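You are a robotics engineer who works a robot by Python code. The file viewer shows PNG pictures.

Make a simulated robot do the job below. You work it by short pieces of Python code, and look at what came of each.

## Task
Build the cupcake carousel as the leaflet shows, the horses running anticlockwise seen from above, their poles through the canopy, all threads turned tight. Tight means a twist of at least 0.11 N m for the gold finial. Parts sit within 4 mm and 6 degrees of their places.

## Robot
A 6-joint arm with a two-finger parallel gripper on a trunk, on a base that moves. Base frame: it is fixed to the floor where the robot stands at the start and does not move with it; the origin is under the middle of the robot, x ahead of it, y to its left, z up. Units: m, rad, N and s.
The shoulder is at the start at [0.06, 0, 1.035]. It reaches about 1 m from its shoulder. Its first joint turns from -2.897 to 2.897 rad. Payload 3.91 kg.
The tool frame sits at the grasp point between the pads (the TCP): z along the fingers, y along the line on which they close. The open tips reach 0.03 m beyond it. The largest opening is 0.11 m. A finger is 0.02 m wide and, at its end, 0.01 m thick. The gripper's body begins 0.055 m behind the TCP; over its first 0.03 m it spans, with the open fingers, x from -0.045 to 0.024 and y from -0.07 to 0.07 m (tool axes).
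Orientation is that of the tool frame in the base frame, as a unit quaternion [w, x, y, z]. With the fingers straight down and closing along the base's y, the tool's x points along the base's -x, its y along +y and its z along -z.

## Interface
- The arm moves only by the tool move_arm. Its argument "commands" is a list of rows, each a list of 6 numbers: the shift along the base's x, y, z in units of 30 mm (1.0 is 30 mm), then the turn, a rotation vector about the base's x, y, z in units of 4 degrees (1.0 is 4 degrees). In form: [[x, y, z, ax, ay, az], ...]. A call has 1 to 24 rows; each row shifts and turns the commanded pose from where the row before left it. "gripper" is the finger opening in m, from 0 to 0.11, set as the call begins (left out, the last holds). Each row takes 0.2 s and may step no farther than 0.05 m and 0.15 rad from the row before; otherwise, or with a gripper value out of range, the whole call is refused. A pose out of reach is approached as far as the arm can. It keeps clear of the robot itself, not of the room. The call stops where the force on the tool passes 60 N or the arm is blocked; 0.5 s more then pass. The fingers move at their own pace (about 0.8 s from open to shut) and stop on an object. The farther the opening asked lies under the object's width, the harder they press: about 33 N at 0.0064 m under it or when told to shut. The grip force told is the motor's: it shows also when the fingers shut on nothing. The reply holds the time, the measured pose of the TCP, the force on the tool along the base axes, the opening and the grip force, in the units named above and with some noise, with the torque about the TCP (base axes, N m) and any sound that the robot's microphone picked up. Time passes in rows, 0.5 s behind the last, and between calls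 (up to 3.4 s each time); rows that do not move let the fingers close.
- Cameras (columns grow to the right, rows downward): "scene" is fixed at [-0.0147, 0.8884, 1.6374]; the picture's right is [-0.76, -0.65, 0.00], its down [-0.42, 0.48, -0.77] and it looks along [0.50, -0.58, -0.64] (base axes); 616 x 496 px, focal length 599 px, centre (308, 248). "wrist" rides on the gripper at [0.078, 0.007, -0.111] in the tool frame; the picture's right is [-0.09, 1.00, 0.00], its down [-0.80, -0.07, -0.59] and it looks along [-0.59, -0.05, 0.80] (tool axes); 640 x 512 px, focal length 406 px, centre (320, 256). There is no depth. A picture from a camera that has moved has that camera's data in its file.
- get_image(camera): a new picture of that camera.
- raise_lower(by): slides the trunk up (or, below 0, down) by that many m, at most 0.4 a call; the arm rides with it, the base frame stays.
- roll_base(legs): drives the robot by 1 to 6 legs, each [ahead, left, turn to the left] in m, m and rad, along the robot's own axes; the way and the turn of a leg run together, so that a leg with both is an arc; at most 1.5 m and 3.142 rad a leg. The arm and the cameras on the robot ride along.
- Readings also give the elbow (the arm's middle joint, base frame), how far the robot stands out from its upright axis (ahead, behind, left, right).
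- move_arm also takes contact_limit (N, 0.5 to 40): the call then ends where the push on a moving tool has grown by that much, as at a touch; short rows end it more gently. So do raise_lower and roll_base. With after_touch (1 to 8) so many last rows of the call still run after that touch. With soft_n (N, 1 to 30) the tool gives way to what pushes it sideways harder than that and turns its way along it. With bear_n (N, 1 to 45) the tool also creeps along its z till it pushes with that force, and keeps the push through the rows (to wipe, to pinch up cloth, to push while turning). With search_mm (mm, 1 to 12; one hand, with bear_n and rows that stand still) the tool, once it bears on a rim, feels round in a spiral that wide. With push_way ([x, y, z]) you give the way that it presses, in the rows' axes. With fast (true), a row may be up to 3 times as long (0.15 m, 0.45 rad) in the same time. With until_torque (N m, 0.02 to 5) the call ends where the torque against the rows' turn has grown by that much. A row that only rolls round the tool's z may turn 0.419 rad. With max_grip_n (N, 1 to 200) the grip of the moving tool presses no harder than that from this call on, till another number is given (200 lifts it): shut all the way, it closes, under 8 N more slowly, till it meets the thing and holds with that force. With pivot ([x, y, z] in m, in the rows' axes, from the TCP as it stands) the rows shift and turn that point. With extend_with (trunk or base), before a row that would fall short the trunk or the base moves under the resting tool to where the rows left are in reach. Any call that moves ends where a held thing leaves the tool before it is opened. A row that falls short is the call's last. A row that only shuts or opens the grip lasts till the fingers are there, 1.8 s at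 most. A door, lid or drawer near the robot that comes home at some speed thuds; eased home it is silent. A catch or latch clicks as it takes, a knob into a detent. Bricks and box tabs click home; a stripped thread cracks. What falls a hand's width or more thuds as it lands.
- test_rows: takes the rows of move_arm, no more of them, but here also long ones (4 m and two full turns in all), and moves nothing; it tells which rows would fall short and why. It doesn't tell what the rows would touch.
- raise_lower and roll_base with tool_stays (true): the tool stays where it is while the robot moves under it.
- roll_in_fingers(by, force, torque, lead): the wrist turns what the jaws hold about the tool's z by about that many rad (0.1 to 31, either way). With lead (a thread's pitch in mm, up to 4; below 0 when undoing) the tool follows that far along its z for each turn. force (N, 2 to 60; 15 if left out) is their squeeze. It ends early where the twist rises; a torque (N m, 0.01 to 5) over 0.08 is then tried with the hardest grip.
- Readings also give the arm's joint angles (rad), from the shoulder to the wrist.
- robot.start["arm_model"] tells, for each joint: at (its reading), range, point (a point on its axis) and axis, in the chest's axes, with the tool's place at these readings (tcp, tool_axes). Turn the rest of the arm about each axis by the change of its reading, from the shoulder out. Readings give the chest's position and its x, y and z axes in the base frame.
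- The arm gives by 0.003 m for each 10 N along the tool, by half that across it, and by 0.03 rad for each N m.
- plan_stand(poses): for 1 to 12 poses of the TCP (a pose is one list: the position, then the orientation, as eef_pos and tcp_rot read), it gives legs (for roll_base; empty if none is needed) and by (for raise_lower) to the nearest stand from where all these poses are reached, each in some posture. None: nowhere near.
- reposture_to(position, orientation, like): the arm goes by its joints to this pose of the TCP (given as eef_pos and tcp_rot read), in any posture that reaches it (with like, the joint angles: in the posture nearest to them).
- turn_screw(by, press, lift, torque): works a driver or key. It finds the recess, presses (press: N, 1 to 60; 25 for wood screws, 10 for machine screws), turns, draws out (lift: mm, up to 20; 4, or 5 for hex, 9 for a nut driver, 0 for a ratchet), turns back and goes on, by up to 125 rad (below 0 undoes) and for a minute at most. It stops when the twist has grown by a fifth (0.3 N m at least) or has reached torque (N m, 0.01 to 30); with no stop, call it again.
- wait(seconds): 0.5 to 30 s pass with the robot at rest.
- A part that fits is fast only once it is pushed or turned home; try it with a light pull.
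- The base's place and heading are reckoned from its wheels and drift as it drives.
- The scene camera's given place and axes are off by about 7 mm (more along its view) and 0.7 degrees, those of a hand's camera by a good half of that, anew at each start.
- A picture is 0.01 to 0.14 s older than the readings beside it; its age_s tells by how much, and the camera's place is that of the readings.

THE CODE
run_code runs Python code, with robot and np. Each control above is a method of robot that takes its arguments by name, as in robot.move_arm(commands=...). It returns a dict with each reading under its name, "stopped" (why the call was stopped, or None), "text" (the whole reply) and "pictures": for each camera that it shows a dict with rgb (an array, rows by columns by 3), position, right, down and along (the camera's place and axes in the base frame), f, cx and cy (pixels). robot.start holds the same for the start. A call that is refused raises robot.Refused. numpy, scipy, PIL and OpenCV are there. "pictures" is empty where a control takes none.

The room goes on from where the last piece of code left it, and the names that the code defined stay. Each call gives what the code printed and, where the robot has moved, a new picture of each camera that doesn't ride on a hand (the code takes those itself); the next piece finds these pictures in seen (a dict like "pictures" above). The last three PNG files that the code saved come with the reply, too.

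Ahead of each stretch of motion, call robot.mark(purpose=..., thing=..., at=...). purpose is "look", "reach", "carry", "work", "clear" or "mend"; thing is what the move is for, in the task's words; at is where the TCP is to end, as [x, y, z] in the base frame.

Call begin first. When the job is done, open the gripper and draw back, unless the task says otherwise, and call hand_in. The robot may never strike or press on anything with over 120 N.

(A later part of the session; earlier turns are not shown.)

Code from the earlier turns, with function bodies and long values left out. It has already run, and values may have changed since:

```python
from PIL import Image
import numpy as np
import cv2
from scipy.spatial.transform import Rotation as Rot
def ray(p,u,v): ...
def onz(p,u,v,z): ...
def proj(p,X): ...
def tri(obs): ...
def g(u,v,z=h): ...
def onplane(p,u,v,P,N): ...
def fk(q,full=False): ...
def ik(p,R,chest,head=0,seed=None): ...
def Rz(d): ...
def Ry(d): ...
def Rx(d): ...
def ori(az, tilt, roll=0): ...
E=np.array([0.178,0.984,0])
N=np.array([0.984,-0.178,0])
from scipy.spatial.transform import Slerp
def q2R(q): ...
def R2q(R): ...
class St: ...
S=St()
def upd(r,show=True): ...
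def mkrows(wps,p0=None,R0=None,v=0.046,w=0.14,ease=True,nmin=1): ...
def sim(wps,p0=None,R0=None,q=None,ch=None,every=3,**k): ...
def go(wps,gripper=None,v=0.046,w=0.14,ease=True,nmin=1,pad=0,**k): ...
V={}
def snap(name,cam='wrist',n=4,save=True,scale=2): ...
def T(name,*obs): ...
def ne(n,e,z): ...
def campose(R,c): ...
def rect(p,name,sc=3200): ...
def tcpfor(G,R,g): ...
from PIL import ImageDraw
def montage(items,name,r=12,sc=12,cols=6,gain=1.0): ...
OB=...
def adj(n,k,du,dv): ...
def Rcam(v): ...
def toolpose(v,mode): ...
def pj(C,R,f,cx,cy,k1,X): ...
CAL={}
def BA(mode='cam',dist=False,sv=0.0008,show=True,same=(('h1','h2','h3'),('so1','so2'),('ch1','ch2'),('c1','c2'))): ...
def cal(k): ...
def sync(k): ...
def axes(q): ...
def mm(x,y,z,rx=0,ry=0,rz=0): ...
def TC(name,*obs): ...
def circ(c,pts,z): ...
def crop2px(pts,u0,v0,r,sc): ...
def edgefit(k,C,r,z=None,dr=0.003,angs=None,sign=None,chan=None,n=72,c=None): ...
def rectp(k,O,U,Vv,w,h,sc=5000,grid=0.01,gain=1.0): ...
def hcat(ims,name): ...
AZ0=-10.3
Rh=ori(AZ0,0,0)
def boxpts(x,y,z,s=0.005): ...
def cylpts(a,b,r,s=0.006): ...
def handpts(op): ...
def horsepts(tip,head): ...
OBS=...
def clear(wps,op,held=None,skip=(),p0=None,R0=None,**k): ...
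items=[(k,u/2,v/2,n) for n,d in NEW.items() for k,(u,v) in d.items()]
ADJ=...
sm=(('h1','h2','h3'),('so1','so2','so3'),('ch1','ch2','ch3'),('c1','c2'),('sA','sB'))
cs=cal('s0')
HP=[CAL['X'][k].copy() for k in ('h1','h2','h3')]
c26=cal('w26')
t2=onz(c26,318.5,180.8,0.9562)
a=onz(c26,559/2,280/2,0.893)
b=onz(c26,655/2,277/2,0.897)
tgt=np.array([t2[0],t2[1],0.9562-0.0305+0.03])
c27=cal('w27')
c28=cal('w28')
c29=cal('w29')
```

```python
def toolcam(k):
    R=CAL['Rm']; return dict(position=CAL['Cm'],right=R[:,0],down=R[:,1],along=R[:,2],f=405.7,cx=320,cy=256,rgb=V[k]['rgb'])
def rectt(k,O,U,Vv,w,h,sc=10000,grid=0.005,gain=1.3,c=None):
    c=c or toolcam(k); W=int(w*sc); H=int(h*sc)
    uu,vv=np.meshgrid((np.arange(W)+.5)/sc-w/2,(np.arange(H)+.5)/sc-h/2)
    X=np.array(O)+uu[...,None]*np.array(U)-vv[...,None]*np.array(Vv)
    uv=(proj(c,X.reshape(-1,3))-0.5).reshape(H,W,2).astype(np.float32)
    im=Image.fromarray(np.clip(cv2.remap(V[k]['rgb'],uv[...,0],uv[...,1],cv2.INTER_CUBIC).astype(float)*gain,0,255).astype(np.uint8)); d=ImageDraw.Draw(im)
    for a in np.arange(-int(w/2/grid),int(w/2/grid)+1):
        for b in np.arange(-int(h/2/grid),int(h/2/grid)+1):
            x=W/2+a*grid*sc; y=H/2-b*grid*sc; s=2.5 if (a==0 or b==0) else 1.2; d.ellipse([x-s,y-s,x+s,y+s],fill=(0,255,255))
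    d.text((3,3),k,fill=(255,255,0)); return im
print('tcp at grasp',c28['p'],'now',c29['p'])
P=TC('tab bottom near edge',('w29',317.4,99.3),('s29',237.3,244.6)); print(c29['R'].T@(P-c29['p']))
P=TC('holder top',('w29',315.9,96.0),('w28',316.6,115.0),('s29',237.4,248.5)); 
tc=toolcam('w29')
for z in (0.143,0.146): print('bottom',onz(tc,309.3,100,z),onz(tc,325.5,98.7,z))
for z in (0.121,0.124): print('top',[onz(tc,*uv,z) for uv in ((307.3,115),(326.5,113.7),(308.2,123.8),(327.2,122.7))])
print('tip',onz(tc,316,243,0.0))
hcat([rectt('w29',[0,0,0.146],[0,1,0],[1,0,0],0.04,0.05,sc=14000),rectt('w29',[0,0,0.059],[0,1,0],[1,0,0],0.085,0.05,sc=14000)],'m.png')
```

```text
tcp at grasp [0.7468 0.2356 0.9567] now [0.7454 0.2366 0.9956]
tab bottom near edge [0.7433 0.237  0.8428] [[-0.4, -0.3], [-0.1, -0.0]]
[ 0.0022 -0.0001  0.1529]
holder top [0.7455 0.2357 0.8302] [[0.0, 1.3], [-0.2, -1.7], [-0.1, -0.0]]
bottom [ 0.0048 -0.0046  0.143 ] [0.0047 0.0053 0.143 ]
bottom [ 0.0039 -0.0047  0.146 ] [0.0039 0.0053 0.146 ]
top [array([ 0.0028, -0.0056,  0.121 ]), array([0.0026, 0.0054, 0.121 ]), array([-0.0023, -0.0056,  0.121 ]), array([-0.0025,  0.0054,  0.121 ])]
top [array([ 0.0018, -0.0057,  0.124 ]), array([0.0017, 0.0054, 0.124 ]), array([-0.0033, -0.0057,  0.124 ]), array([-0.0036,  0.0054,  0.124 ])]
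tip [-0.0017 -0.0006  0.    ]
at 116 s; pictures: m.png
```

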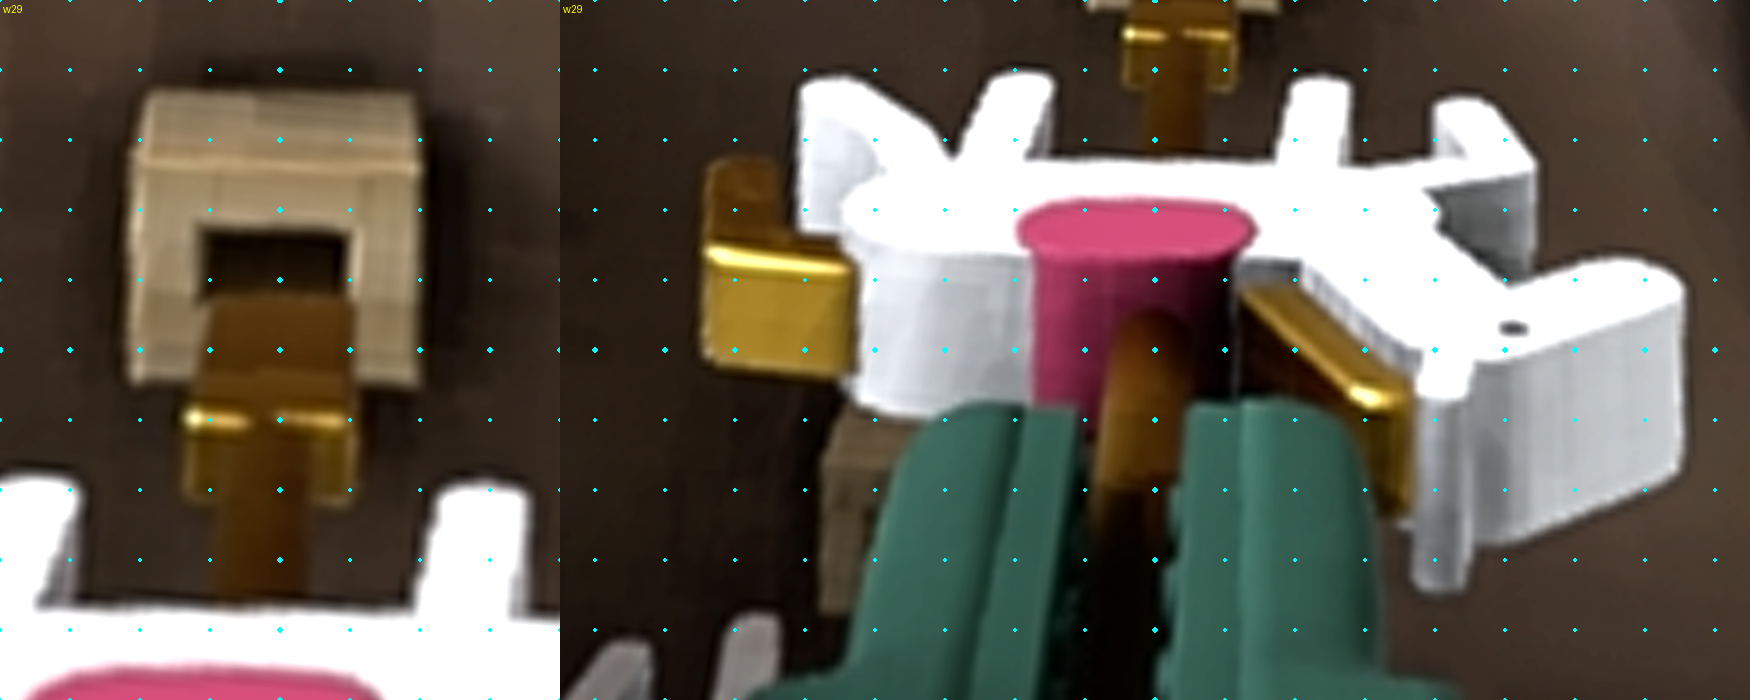

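```python
def hframe(head,down):
    u=-np.array(down,float); u/=np.linalg.norm(u); h=np.array(head,float); h-=u*(h@u); h/=np.linalg.norm(h); return np.array([h,np.cross(u,h),u]).T
Rht=hframe([-0.021,1,0],[0.014,0.005,1]); tab=np.array([0.001,0.0003,0.147])
ROD=np.array([0.416,0.0794,0]); sB=CAL['X']['sB']; al=np.degrees(np.arctan2(*(sB-ROD)[1::-1])); print(al)
Rt=Rz(al+90)@Rht.T; print(Rt)
held=(horsepts(np.zeros(3),0)+[0,0,0.149])@Rht.T+tab
del OBS['h2']
wp=[(tcpfor(ne(0.675,0.37,0.965),Rt,tab),Rt),(tcpfor(ne(0.60,0.375,0.99),Rt,tab),Rt),(tcpfor(ne(0.51,0.31,0.97),Rt,tab),Rt),(tcpfor(ne(0.482,0.19,0.925),Rt,tab),Rt),(tcpfor(sB+[0,0,0.022],Rt,tab),Rt)]
clear(wp+[(tcpfor(sB-[0,0,0.024],Rt,tab),Rt)],0.006,held)
q=sim(wp,v=0.04,every=3)
```

```text
-9.851996607795398
[[-0.9885  0.1504  0.0131]
 [ 0.1503  0.9886 -0.007 ]
 [-0.014  -0.005  -0.9999]]
{'leaf': (54, [0.745, 0.237, 0.996]), 'leaf/held': (47, [0.745, 0.237, 0.996]), 'rod': (33, [0.498, 0.065, 0.996]), 'col': (57, [0.498, 0.065, 0.996]), 'col/held': (60, [0.498, 0.065, 1.04]), 'h1': (62, [0.745, 0.237, 0.996]), 'h1/held': (45, [0.693, 0.256, 1.131]), 'h3': (56, [0.745, 0.237, 0.996]), 'h3/held': (52, [0.745, 0.237, 0.996]), 'wall': 64}
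0 [0.745 0.237 0.996] [-0.24  0.98  0.97 -0.    1.19  0.42] 0.0 elb [0.42 0.22 1.38] fa [0.51 0.25 1.29] wr [0.75 0.24 1.2 ]
3 [0.738 0.24  1.083] [-0.25  0.87  0.92 -0.01  1.35  0.41] 0.0 elb [0.39 0.22 1.41] fa [0.49 0.25 1.34] wr [0.74 0.24 1.29]
6 [0.648 0.262 1.137] [-0.33  0.63  1.18 -0.01  1.32  0.48] 0.0 elb [0.3  0.22 1.47] fa [0.4  0.25 1.4 ] wr [0.65 0.26 1.34]
9 [0.549 0.206 1.113] [-0.28  0.43  1.56 -0.01  1.14  0.44] 0.0 elb [0.23 0.18 1.51] fa [0.31 0.21 1.42] wr [0.55 0.21 1.32]
12 [0.507 0.102 1.072] [-0.05  0.4   1.74 -0.01  0.99  0.21] 0.0 elb [0.22 0.15 1.51] fa [0.29 0.16 1.41] wr [0.5  0.1  1.28]
14 [0.498 0.065 1.042] [ 0.04  0.45  1.78 -0.01  0.9   0.12] 0.0 elb [0.24 0.14 1.51] fa [0.3  0.14 1.4 ] wr [0.5  0.07 1.25]
at 116 s; pictures: none, as the robot has not moved
```

```python
go(wp,v=0.04,pad=5)
snap('w30',n=6); sync('w30'); c30=cal('w30'); print('tab',S.p+S.R@tab, proj(c30,sB))
zs=(S.R.T@(sB-S.p))[2]; print(zs)
hcat([rectt('w30',[0,0,zs],[0,1,0],[1,0,0],0.05,0.05,sc=16000),rectt('w30',[0,0,0.147],[0,1,0],[1,0,0],0.05,0.05,sc=16000)],'m.png')
```

```text
t 119.8 p [0.4963 0.0647 1.0431] z [ 0.0193 -0.0095 -0.9998] x [-0.9879  0.1534 -0.0206] F [0.0, -0.3, -1.2] T [0.02, 0.02, 0.01] open 0.0048 32.8 q [0.047, 0.443, 0.0, 1.778, -0.009, 0.904, 0.119] stop None
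   err mm [-2.2 -0.8  0.7] deg [-0.14 -0.36 -0.19]
tab [0.4996 0.0628 0.8962] [[321.0819  91.7737]]
0.16976845410165467
at 120 s; pictures: scene, w30.png, m.png
```

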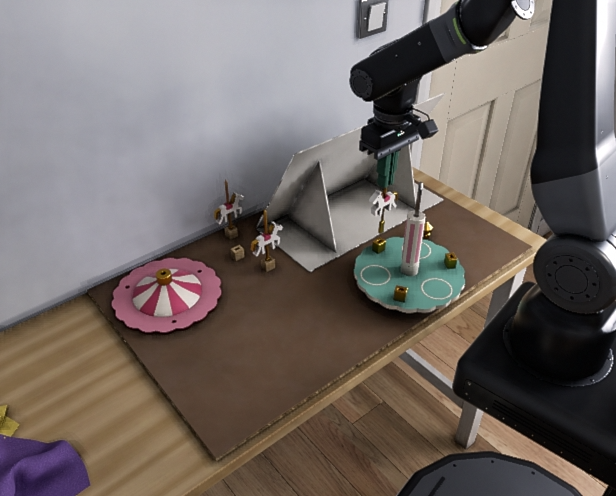

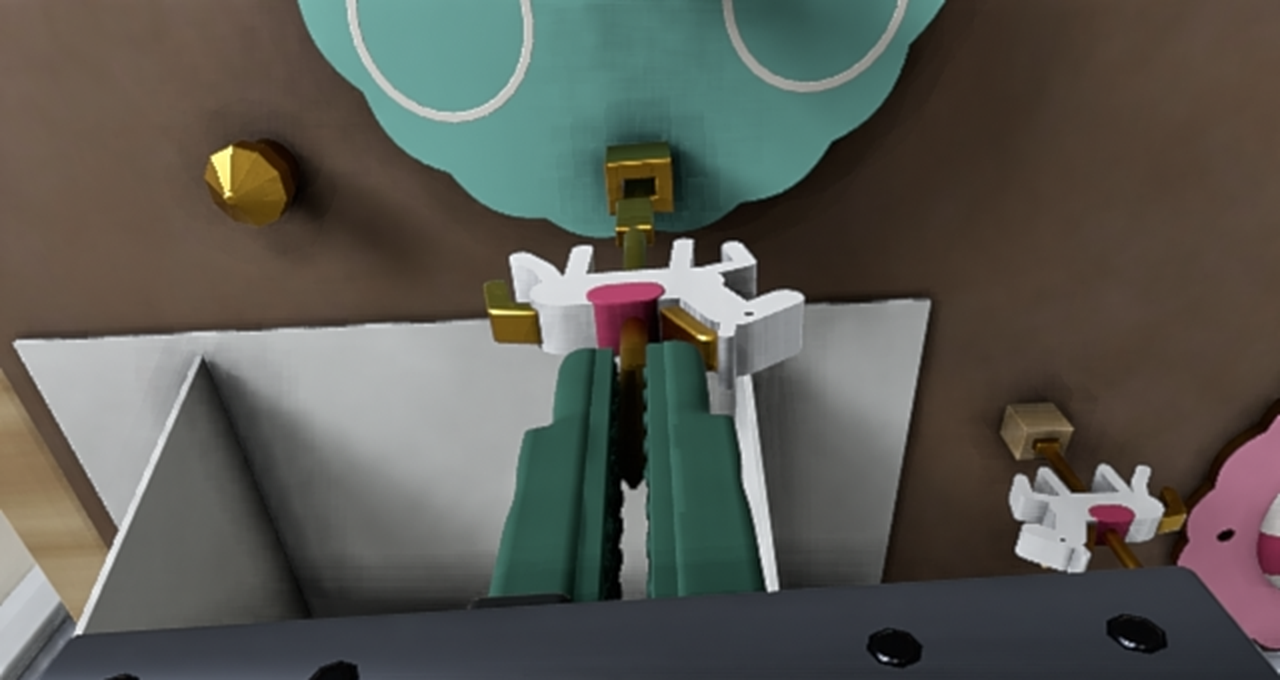

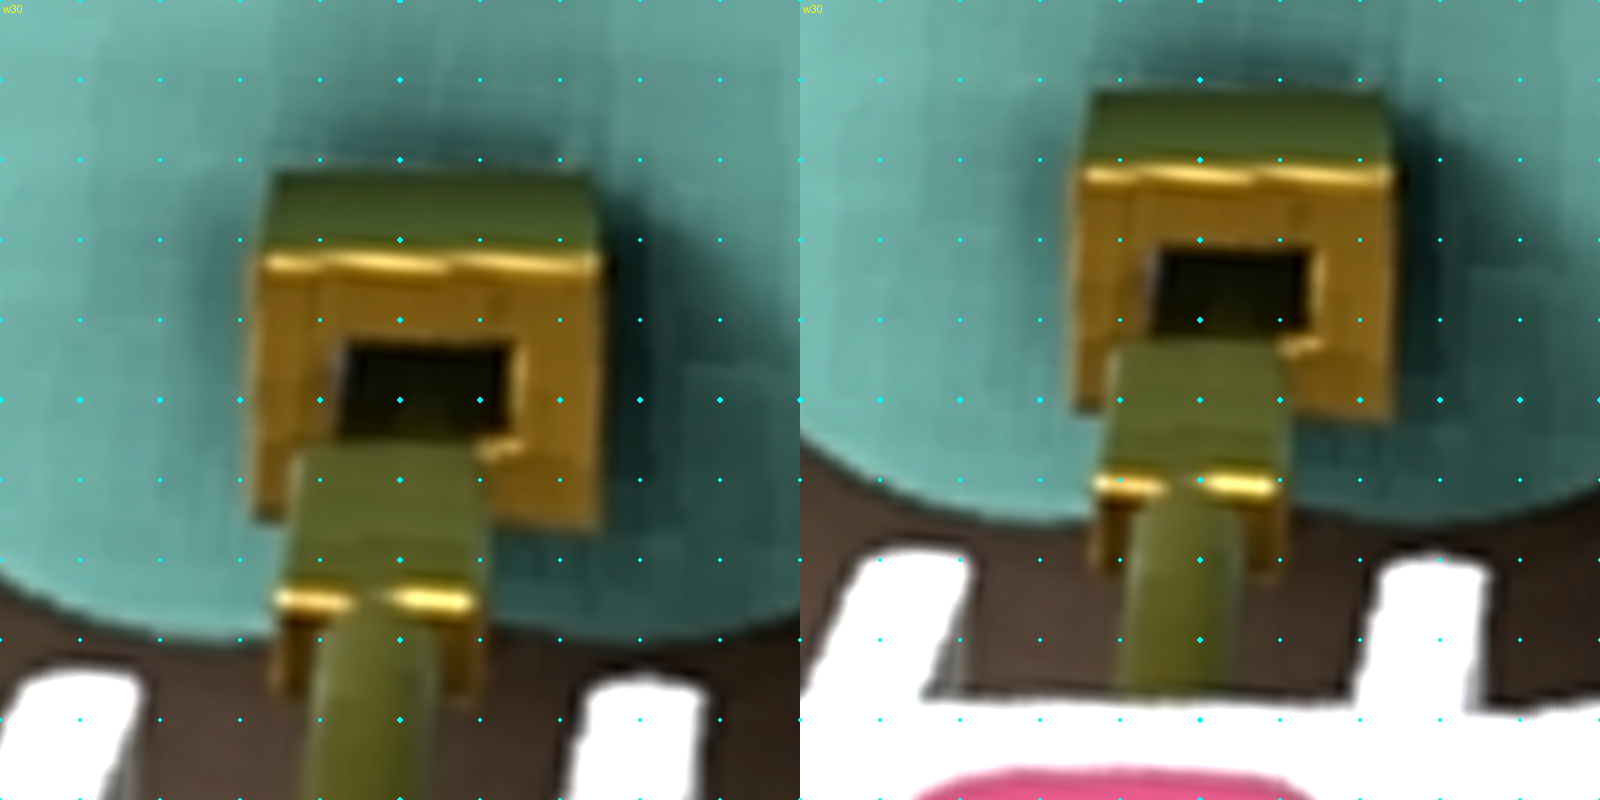

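```python
tab=np.array([0.001,-0.0001,0.147])
sk=S.p+S.R@np.array([0.0007,0.0017,zs]); print(sk)
go([(tcpfor(sk+[0,0,0.003],Rt,tab),Rt)],v=0.008,pad=4)
snap('w31',n=6,save=False); sync('w31'); print('tab',S.p+S.R@tab)
zs=(S.R.T@(sk-S.p))[2]; print(zs)
snap('s31','scene',n=8,save=False)
hcat([rectt('w31',[0,0,zs],[0,1,0],[1,0,0],0.05,0.05,sc=16000)],'m.png')
montage([('s31',379,236)],'m2.png',r=25,sc=14,cols=1,gain=1.5)
```

```text
[0.5005 0.0639 0.8734]
t 121.5 p [0.4987 0.0674 1.0231] z [ 0.0221  0.0004 -0.9998] x [-0.9888  0.1476 -0.0218] F [0.2, -0.5, -0.2] T [-0.02, 0.01, 0.0] open 0.0048 33.0 q [0.045, 0.482, 0.0, 1.796, 0.0, 0.841, 0.106] stop None
   err mm [-0.8  2.5 -0.3] deg [ 0.42 -0.52  0.16]
tab [0.502  0.066  0.8758]
0.14935340670414013
at 122 s; pictures: scene, m.png, m2.png
```

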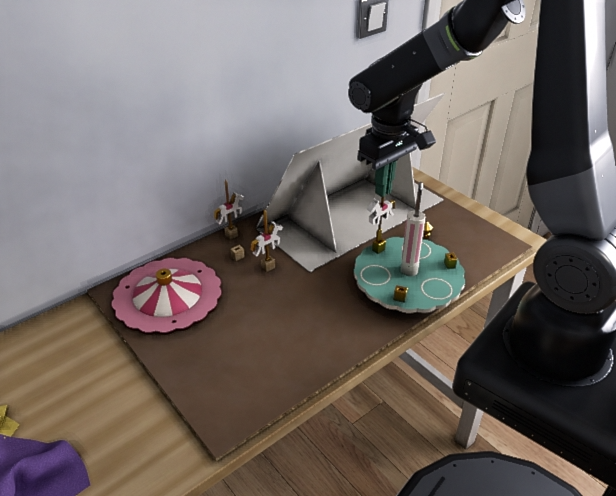

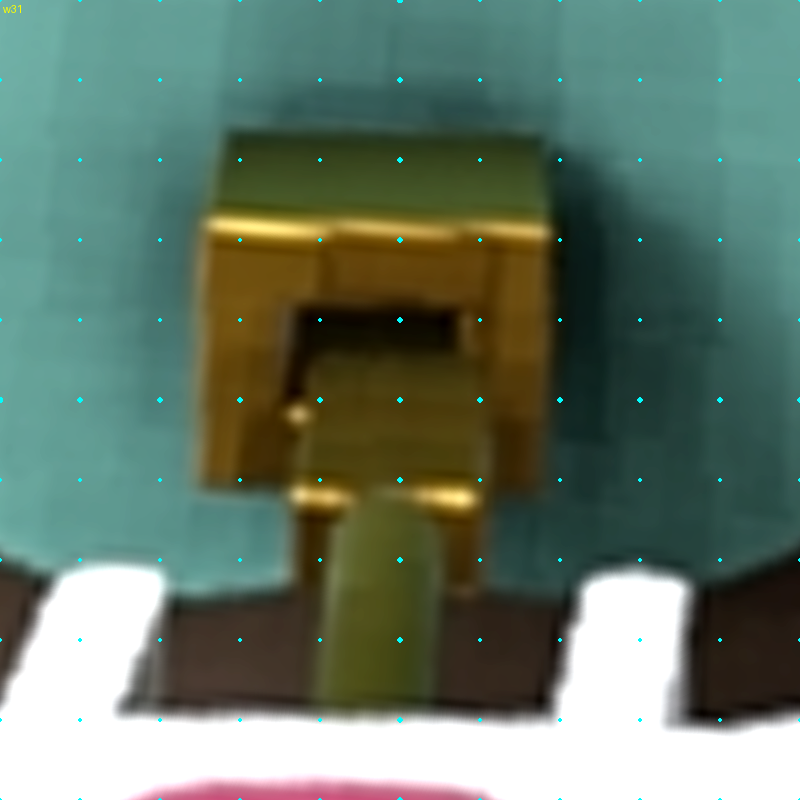

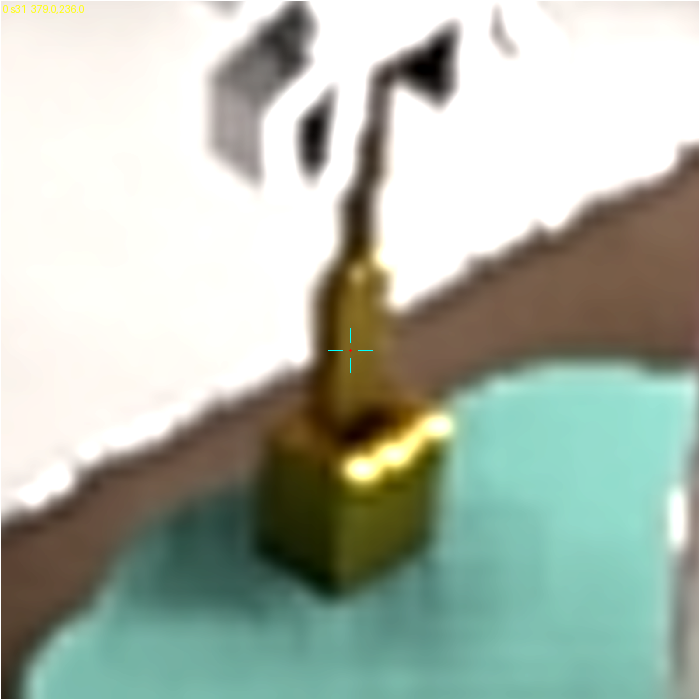

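```python
def shift_tool(dx,dy,dz_base=0,pad=3):
    d=S.R@np.array([dx,dy,0]); d[2]=dz_base
    return upd(robot.move_arm(commands=[mm(*d)]+[[0]*6]*pad))
shift_tool(1.7,-1.5,-0.7)
snap('w32',n=6,save=False); sync('w32'); print('tab',S.p+S.R@tab)
zs=(S.R.T@(sk-S.p))[2]; print(zs)
hcat([rectt('w32',[0,0,zs],[0,1,0],[1,0,0],0.05,0.05,sc=16000,gain=1.8)],'m.png')
```

```text
t 122.6 p [0.4957 0.0661 1.0218] z [ 0.0221  0.0004 -0.9998] x [-0.9888  0.1476 -0.0218] F [0.1, 0.0, 0.2] T [0.02, -0.03, 0.02] open 0.0048 33.1 q [0.049, 0.478, 0.0, 1.803, 0.0, 0.838, 0.101] stop None
tab [0.4997 0.064  0.8756]
0.14919838930237136
at 123 s; pictures: scene, m.png
```

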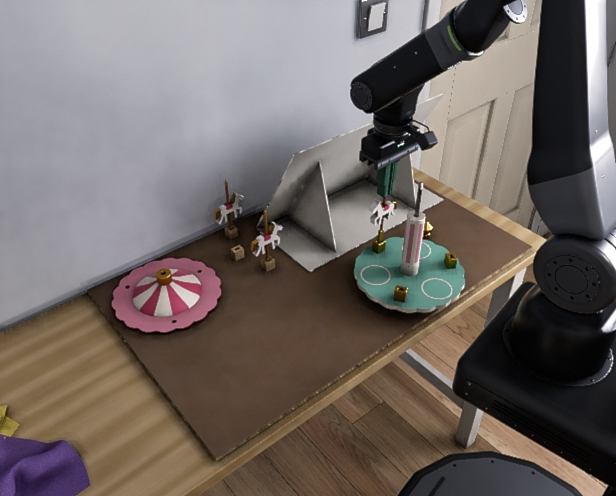

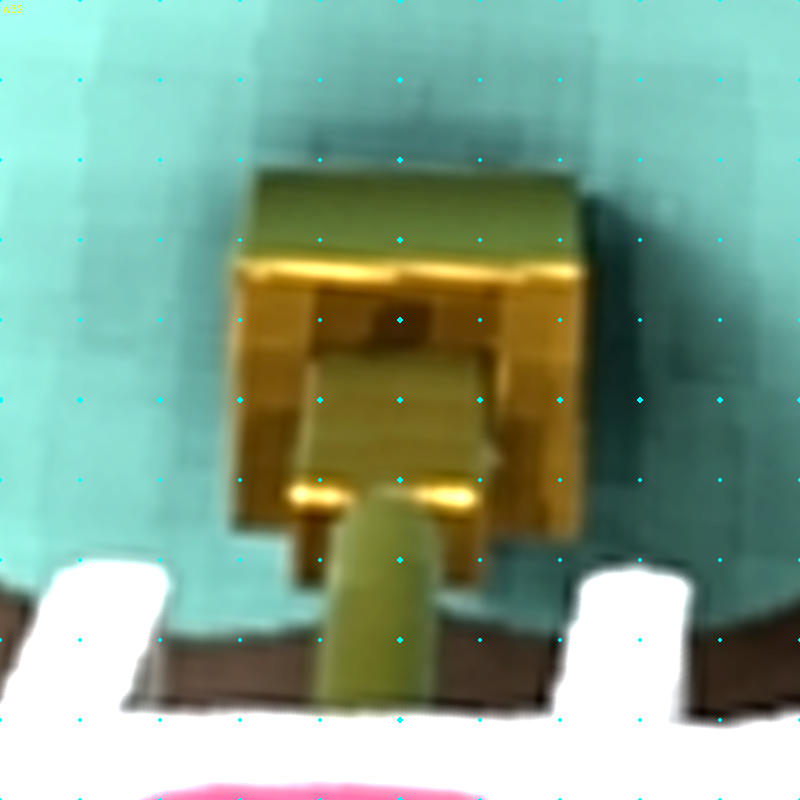

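```python
d=S.R@np.array([-0.7,0.4,0]); d[2]=-0.5
rows=[mm(*d),mm(0,0,-1),mm(0,0,-1.5),mm(0,0,-1.5),mm(0,0,-2)]+[mm(0,0,-4)]*4+[mm(0,0,-2)]*5
r=upd(robot.move_arm(commands=rows,contact_limit=6))
snap('w33',n=6,save=False); sync('w33'); print('tab',S.p+S.R@tab)
zs=(S.R.T@(sk-S.p))[2]; print(zs)
hcat([rectt('w33',[0,0,zs],[0,1,0],[1,0,0],0.05,0.05,sc=16000,gain=1.8)],'m.png')
```

```text
t 125.8 p [0.4977 0.0653 0.9948] z [ 0.012  -0.0009 -0.9999] x [-0.989   0.1476 -0.012 ] F [0.8, -0.8, 1.0] T [0.02, -0.06, 0.06] open 0.0048 32.4 q [0.049, 0.538, 0.0, 1.817, -0.002, 0.775, 0.103] stop stopped in row 14: the force on the tool changed by as much as was asked; the commanded pose now lies on the row's line, as far along as the tool got
tab [0.4995 0.0649 0.8481]
0.1216538344353592
at 126 s; pictures: scene, m.png
```

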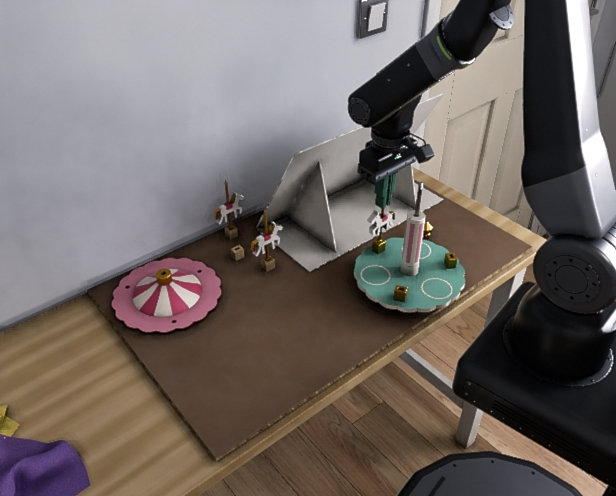

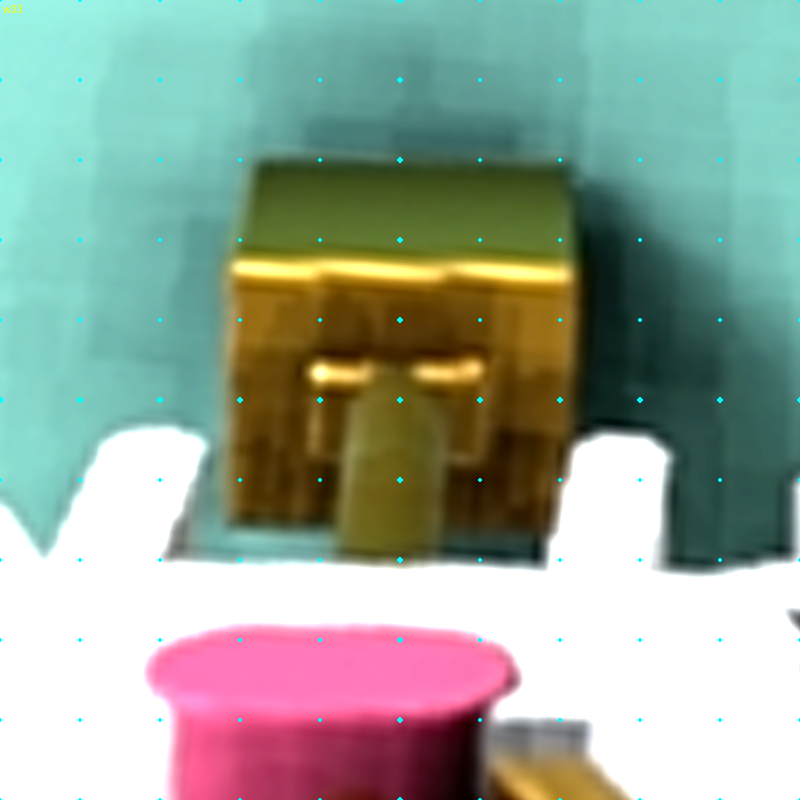

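```python
OBS['hB']=horsepts(np.array([0.4995,0.0649,0.997]),80)
R3=ori(AZ0,15,0); gP=np.array([0,0,0.015])
g3=np.array([HP[2][0],HP[2][1],0.943]); pv=tcpfor(g3+[0,0,0.048],R3,gP)
wp=[(S.p+[0,0.002,0.05],S.R),(ne(0.495,0.26,1.085),S.R),(ne(0.58,0.385,1.08),ori(AZ0,5,0)),(ne(0.70,0.365,1.04),R3),(pv,R3)]
clear(wp+[(pv-[0,0,0.048],R3)],0.026)
q=sim(wp,every=3)
```

```text
{'leaf': (41, [0.804, 0.195, 0.957]), 'rod': (32, [0.499, 0.065, 0.995]), 'col': (58, [0.499, 0.065, 0.995]), 'h1': (61, [0.804, 0.195, 0.957]), 'h3': (5, [0.804, 0.195, 0.957]), 'hB': (6, [0.499, 0.065, 0.995]), 'wall': 14}
0 [0.499 0.065 0.995] [ 0.04  0.54  1.81 -0.01  0.78  0.11] 0.0 elb [0.28 0.14 1.49] fa [0.33 0.14 1.37] wr [0.5  0.07 1.2 ]
3 [0.508 0.1   1.07 ] [-0.05  0.41  1.73 -0.01  1.    0.2 ] 0.0 elb [0.23 0.15 1.51] fa [0.3  0.16 1.41] wr [0.51 0.1  1.28]
6 [0.561 0.213 1.084] [-0.29  0.49  1.57 -0.02  1.06  0.46] 0.0 elb [0.25 0.19 1.5 ] fa [0.33 0.21 1.4 ] wr [0.55 0.21 1.29]
9 [0.662 0.273 1.076] [-0.36  0.69  1.28 -0.07  1.07  0.57] 0.0 elb [0.32 0.23 1.46] fa [0.4  0.26 1.37] wr [0.64 0.28 1.28]
12 [0.77  0.224 1.031] [-0.24  0.89  1.07 -0.13  0.94  0.49] 0.0 elb [0.4  0.22 1.4 ] fa [0.48 0.24 1.31] wr [0.72 0.23 1.23]
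14 [0.804 0.195 1.005] [-0.19  0.99  0.96 -0.12  0.95  0.42] 0.0 elb [0.43 0.21 1.37] fa [0.51 0.23 1.29] wr [0.75 0.2  1.2 ]
at 126 s; pictures: none, as the robot has not moved
```

```python
R3=ori(AZ0,17,0); pv=tcpfor(g3+[0,0,0.048],R3,gP)
wp=[(S.p+[0,0.001,0.05],S.R),(ne(0.495,0.26,1.085),S.R),(ne(0.58,0.385,1.08),ori(AZ0,6,0)),(ne(0.70,0.365,1.04),R3),(pv,R3)]
robot.mark(purpose='clear',thing='horse',at=(S.p+[0,0,0.05]).tolist())
upd(robot.move_arm(commands=[[0]*6],gripper=0.026),show=False); sync('w33')
robot.mark(purpose='reach',thing='horse',at=(pv-[0,0,0.048]).tolist())
go(wp,pad=4)
snap('w34',n=6); sync('w34'); c34=cal('w34'); print(proj(c34,HP))
```

```text
t 130.5 p [0.8016 0.1956 1.0069] z [ 0.2896 -0.048  -0.956 ] x [-0.9404  0.172  -0.2935] F [-0.8, -0.2, 0.3] T [-0.01, 0.01, -0.03] open 0.0256 0.1 q [-0.185, 0.962, 0.0, 1.011, -0.131, 0.892, 0.436] stop None
   err mm [-1.8  0.3  1.6] deg [ 0.25 -0.11  0.01]
[[ 239.7947 -639.1113]
 [ 406.2315  -51.0733]
 [ 317.097   154.9217]]
at 131 s; pictures: scene, w34.png
```

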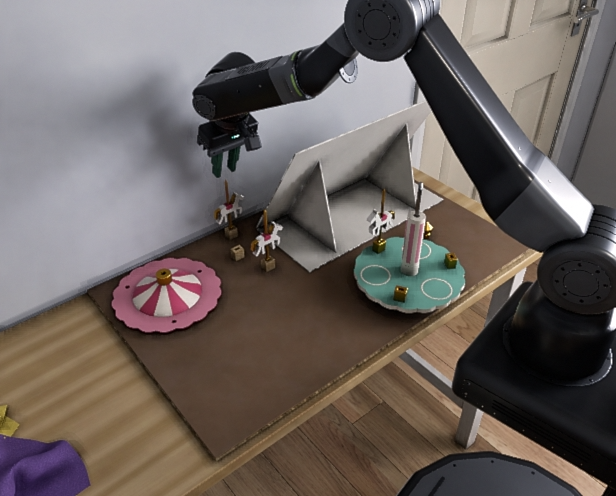

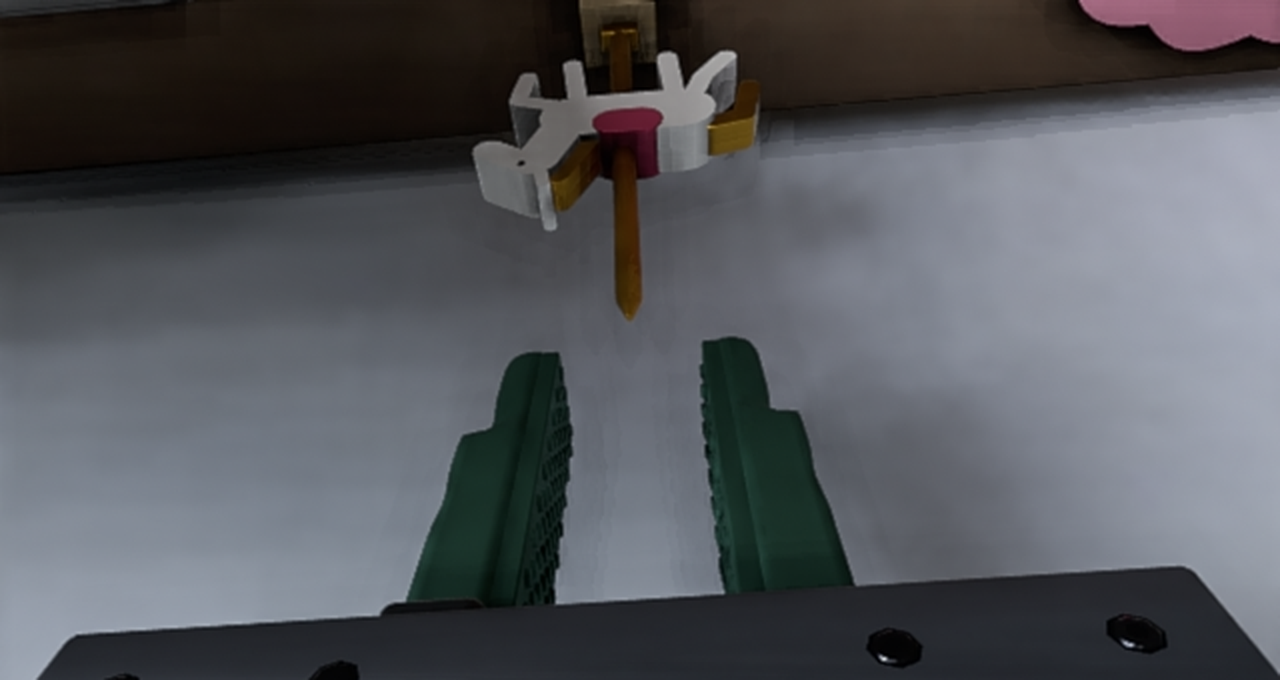

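```python
t3=onz(c34,314.3,158.8,0.9565); b3=onz(c34,620/2,41/2,0.835); print(t3,b3)
for uv in ((200,165),(1100,78),(200,195),(1100,105)): print(onz(c34,uv[0]/2,uv[1]/2,0.81)@N)
g3=t3+(b3-t3)*(0.0135/0.1215)
go([(tcpfor(g3,S.R,gP),None)],v=0.02,pad=2)
snap('w35',n=6); sync('w35'); c35=cal('w35'); print(S.p,proj(c35,t3), S.R.T@(g3-S.p))
```

```text
[0.8099 0.1927 0.9565] [0.8078 0.1935 0.835 ]
0.7999599389679254
0.7982893233069118
0.8114864957374093
0.8080324075631833
t 131.8 p [0.803  0.1936 0.9568] z [ 0.2896 -0.048  -0.956 ] x [-0.9404  0.172  -0.2935] F [0.4, 0.0, 0.3] T [0.0, 0.01, 0.04] open 0.0256 0.1 q [-0.182, 1.03, 0.0, 1.031, -0.14, 0.801, 0.449] stop None
   err mm [-2.4  0.1 -0.6] deg [ 0.08 -0.17 -0.03]
[0.8051 0.1946 0.9573] [[315.5123 246.4902]] [-0.0005 -0.001   0.0151]
at 132 s; pictures: scene, w35.png
```

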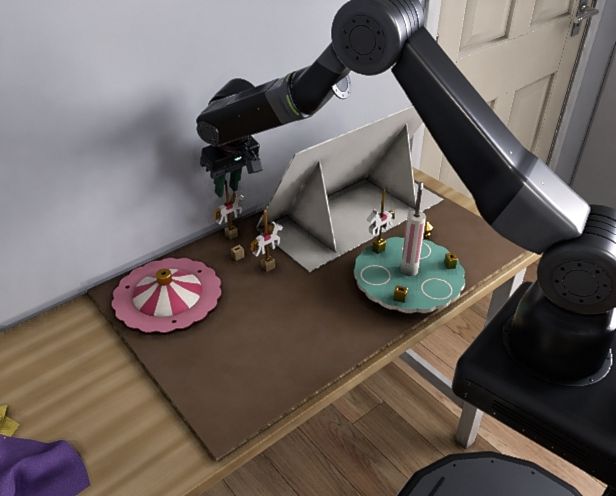

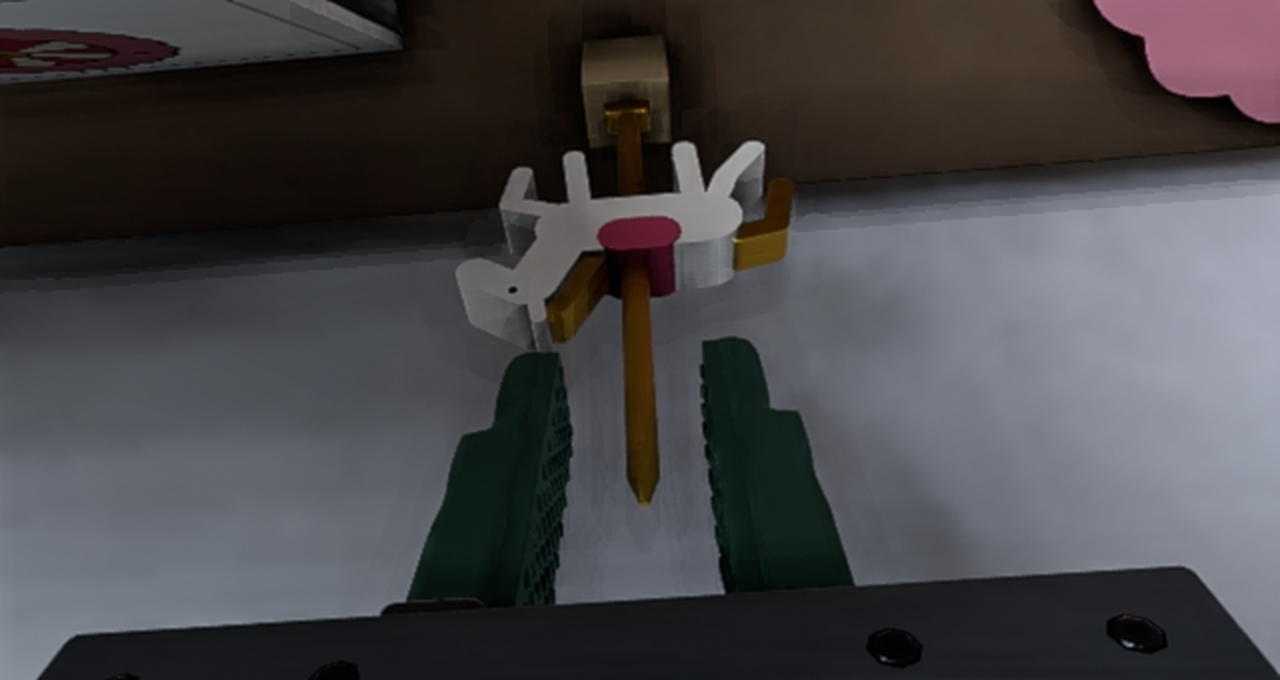

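```python
r=upd(robot.move_arm(commands=[[0]*6]*4,gripper=0.0))
snap('w36',n=6,save=False); sync('w36'); c36=cal('w36')
robot.mark(purpose='carry',thing='horse',at=[0.385,0.163,0.997])
r=upd(robot.move_arm(commands=[mm(0,0,3),mm(0,0,5)]+[mm(0,0,8)]*4+[[0]*6]*2,contact_limit=12))
snap('w37',n=8); sync('w37'); c37=cal('w37')
dn=c36['R'].T@np.array([0,0,-1.]); tab0=c36['R'].T@(np.array([0.8078,0.1938,0.8097])-c36['p']); print(dn,tab0,c36['p'])
xx=np.cross([0,1,0],dn)
hcat([rectt('w37',tab0,[0,1,0],xx,0.04,0.05,sc=14000,gain=1.8),rectt('w37',tab0-dn*0.087,[0,1,0],xx,0.085,0.05,sc=14000,gain=1.5)],'m.png')
```

```text
t 133.2 p [0.8034 0.194  0.9568] z [ 0.2914 -0.0482 -0.9554] x [-0.9398  0.172  -0.2953] F [-0.4, 0.6, 2.1] T [0.09, 0.0, -0.01] open 0.0048 33.1 q [-0.182, 1.031, 0.0, 1.028, -0.136, 0.805, 0.447] stop None
t 135.6 p [0.8053 0.195  0.9965] z [ 0.2929 -0.0523 -0.9547] x [-0.9392  0.1713 -0.2976] F [0.4, 0.7, -0.3] T [0.0, -0.01, -0.05] open 0.0048 33.1 q [-0.185, 0.979, 0.0, 1.009, -0.14, 0.874, 0.442] stop None
[ 0.2903 -0.0053  0.9569] [ 0.0404 -0.0015  0.1419] [0.8055 0.195  0.9573]
at 136 s; pictures: scene, w37.png, m.png
```

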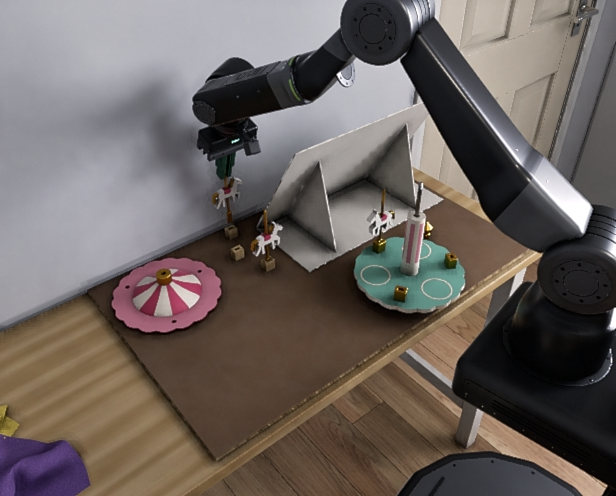

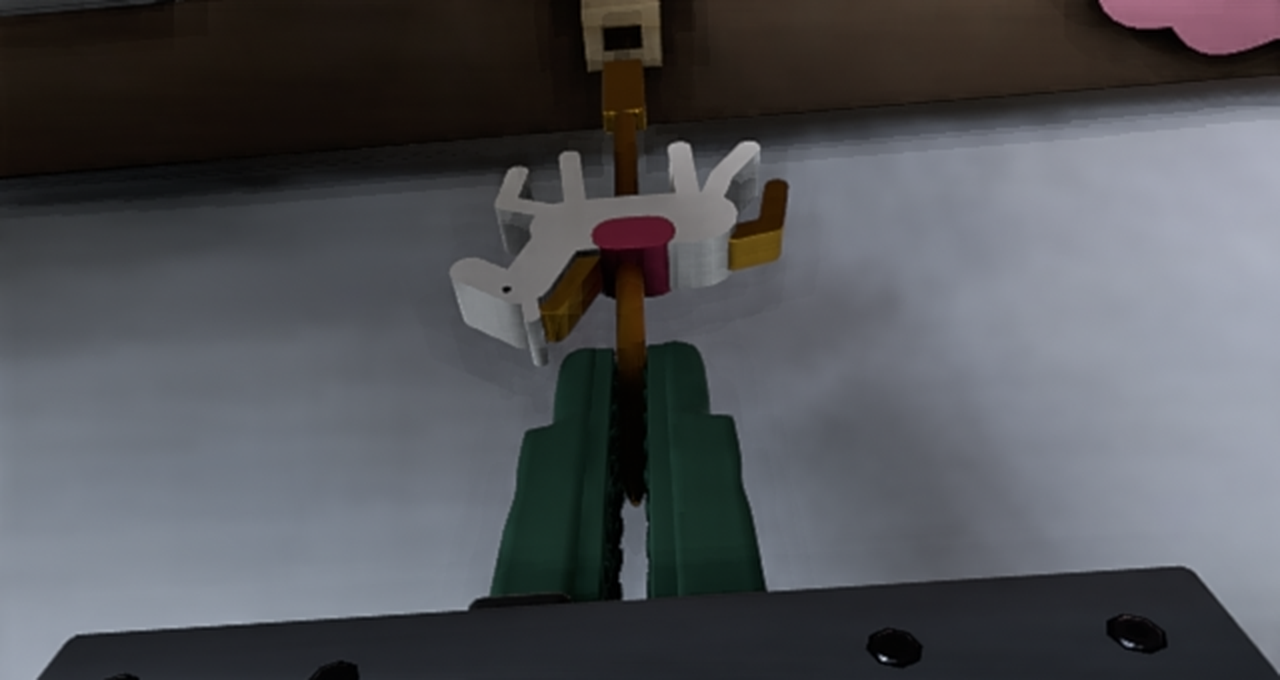

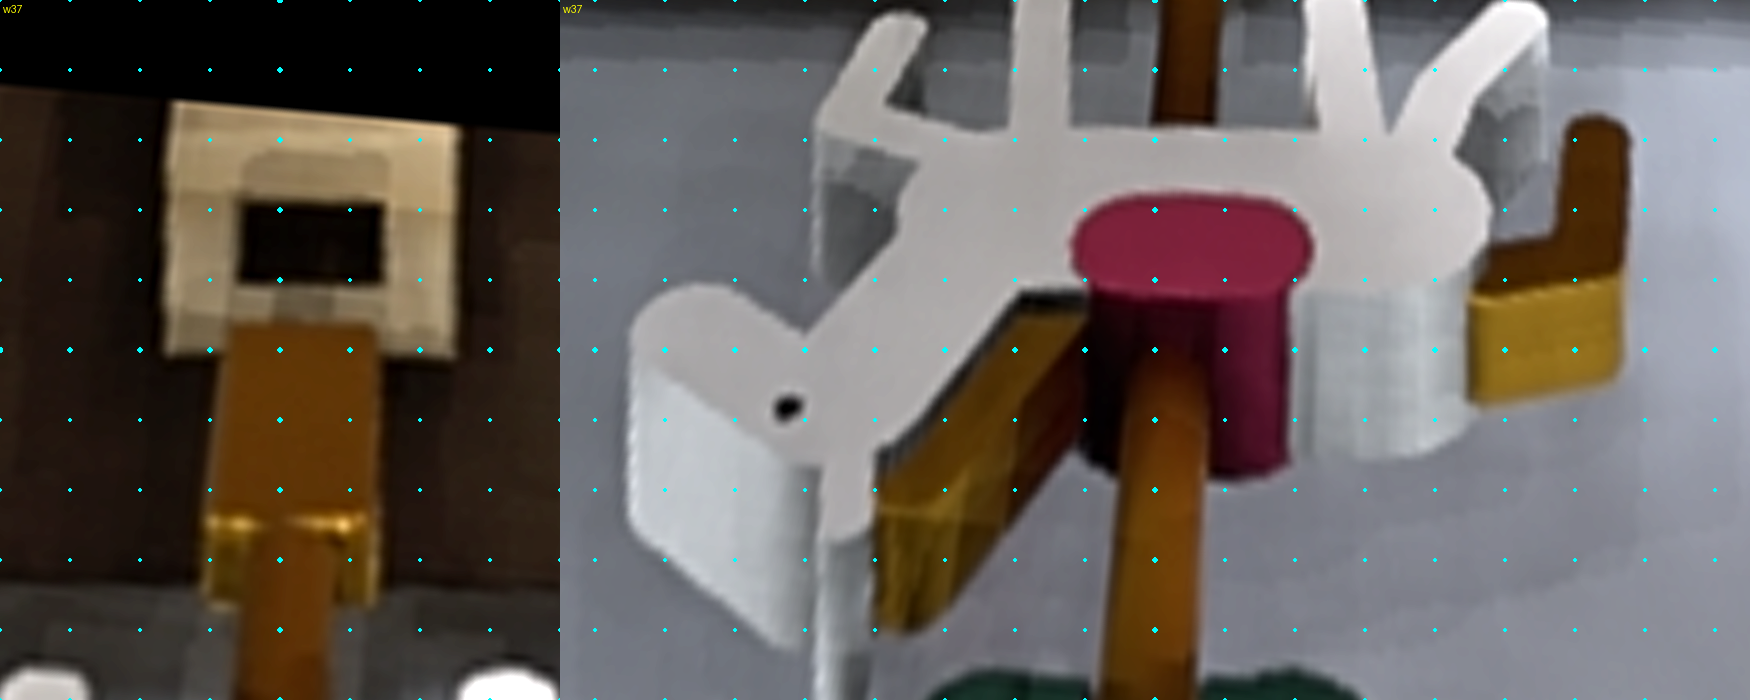

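```python
tab=tab0-0.0008*xx+np.array([0,0.0016,0]); tc=toolcam('w37')
tipt=onplane(tc,317.6,251.0,tab-dn*0.147,dn); dnh=(tab-tipt)/np.linalg.norm(tab-tipt); print(tab,tipt,dnh,np.degrees(np.arccos(dnh@dn)))
dnh=(dnh*0.6+dn*0.4); dnh[1]=0.0
Rht=hframe([0,-1,0],dnh)
sC=TC('sC',('s22',400.8,291.5),('w19',284,12)) if False else None
al=110.3; sC=ROD+0.0848*np.array([np.cos(np.radians(al)),np.sin(np.radians(al)),0])+[0,0,0.8734]
print(sC,proj(cs,sC))
Rt=Rz(al+90)@Rht.T; print(Rt)
held=(horsepts(np.zeros(3),0)+[0,0,0.149])@Rht.T+tab
OBS.pop('h3',None)
Rs_=Slerp([0,1],Rot.from_matrix([S.R,Rt])); R_=lambda t:Rs_(t).as_matrix()
wp=[(tcpfor(ne(0.735,0.35,0.95),R_(0),tab),R_(0)),(tcpfor(ne(0.63,0.39,0.99),R_(0.15),tab),R_(0.15)),(tcpfor(ne(0.48,0.36,0.97),R_(0.6),tab),R_(0.6)),(tcpfor(sC+[0.008,0.025,0.05],Rt,tab),Rt),(tcpfor(sC+[0,0,0.016],Rt,tab),Rt)]
clear(wp+[(tcpfor(sC-[0,0,0.024],Rt,tab),Rt)],0.006,held)
q=sim(wp,v=0.04,every=3)
```

```text
[0.0397 0.0001 0.1422] [-0.0071 -0.0005  0.0027] [0.3178 0.0041 0.9481] 1.7413402793081787
[0.3866 0.1589 0.8734] [[400.2985 289.0951]]
[[-0.3302  0.9379  0.1064]
 [ 0.8927  0.3469 -0.2878]
 [-0.3068  0.     -0.9518]]
{'leaf': (45, [0.806, 0.196, 0.997]), 'leaf/held': (55, [0.806, 0.196, 0.997]), 'rod': (61, [0.384, 0.164, 0.997]), 'col': (55, [0.384, 0.164, 0.997]), 'col/held': (60, [0.384, 0.164, 1.012]), 'h1/held': (54, [0.661, 0.273, 1.137]), 'wall': 15}
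0 [0.806 0.196 0.997] [-0.19  0.98  1.01 -0.14  0.88  0.45] 0.0 elb [0.43 0.21 1.38] fa [0.51 0.23 1.28] wr [0.75 0.21 1.19]
3 [0.791 0.208 1.08 ] [-0.22  0.86  0.99 -0.14  1.02  0.45] 0.0 elb [0.39 0.21 1.41] fa [0.48 0.23 1.33] wr [0.73 0.22 1.28]
6 [0.711 0.266 1.135] [-0.36  0.67  1.18 -0.21  1.06  0.74] 0.0 elb [0.32 0.23 1.46] fa [0.41 0.26 1.38] wr [0.65 0.28 1.33]
9 [0.595 0.273 1.129] [-0.48  0.47  1.53 -0.32  1.02  1.25] 0.0 elb [0.24 0.22 1.5 ] fa [0.31 0.26 1.41] wr [0.54 0.31 1.32]
12 [0.481 0.26  1.108] [-0.61  0.31  1.83 -0.37  1.02  1.73] 0.0 elb [0.17 0.19 1.52] fa [0.23 0.23 1.42] wr [0.44 0.31 1.3 ]
15 [0.394 0.192 1.073] [-0.58  0.18  2.12 -0.38  0.95  2.03] 0.0 elb [0.13 0.16 1.53] fa [0.17 0.19 1.41] wr [0.37 0.25 1.27]
17 [0.384 0.164 1.037] [-0.51  0.24  2.22 -0.45  0.78  2.06] 0.0 elb [0.15 0.17 1.53] fa [0.18 0.19 1.4 ] wr [0.36 0.22 1.23]
at 136 s; pictures: none, as the robot has not moved
```

```python
go(wp,v=0.04,pad=5)
snap('w38',n=6); sync('w38'); c38=cal('w38'); print('tab',S.p+S.R@tab, proj(c38,sC))
def sockview(k,zs=0.8734,gain=1.5,tabp=None):
    # world-level plane of the socket top, centred under the tab; right = tool y, up = toward the camera
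    c=cal(k); T_=c['p']+c['R']@tab; U=c['R'][:,1].copy(); U[2]=0; U/=np.linalg.norm(U); Vv=np.cross([0,0,1.],U)
    if Vv@c['R'][:,0]<0: Vv=-Vv
    S.U,S.V=U,Vv; print('tab over socket mm',(T_[2]-zs)*1000)
    return rectt(k,[T_[0],T_[1],zs],U,Vv,0.05,0.05,sc=16000,gain=gain,c=c)
sockview('w38').save('m.png')
```

```text
t 140.8 p [0.3827 0.164  1.0383] z [ 0.1104 -0.2839 -0.9525] x [-0.3293  0.8938 -0.3046] F [0.8, -0.4, 0.3] T [-0.02, 0.04, -0.02] open 0.0048 32.4 q [-0.487, 0.234, 0.0, 2.22, -0.445, 0.777, 2.04] stop None
   err mm [-1.8 -0.4  1.4] deg [ 0.23 -0.23  0.02]
tab [0.3866 0.1588 0.8896] [[311.0516  21.0781]]
tab over socket mm 16.228365218242004
at 141 s; pictures: scene, w38.png, m.png
```

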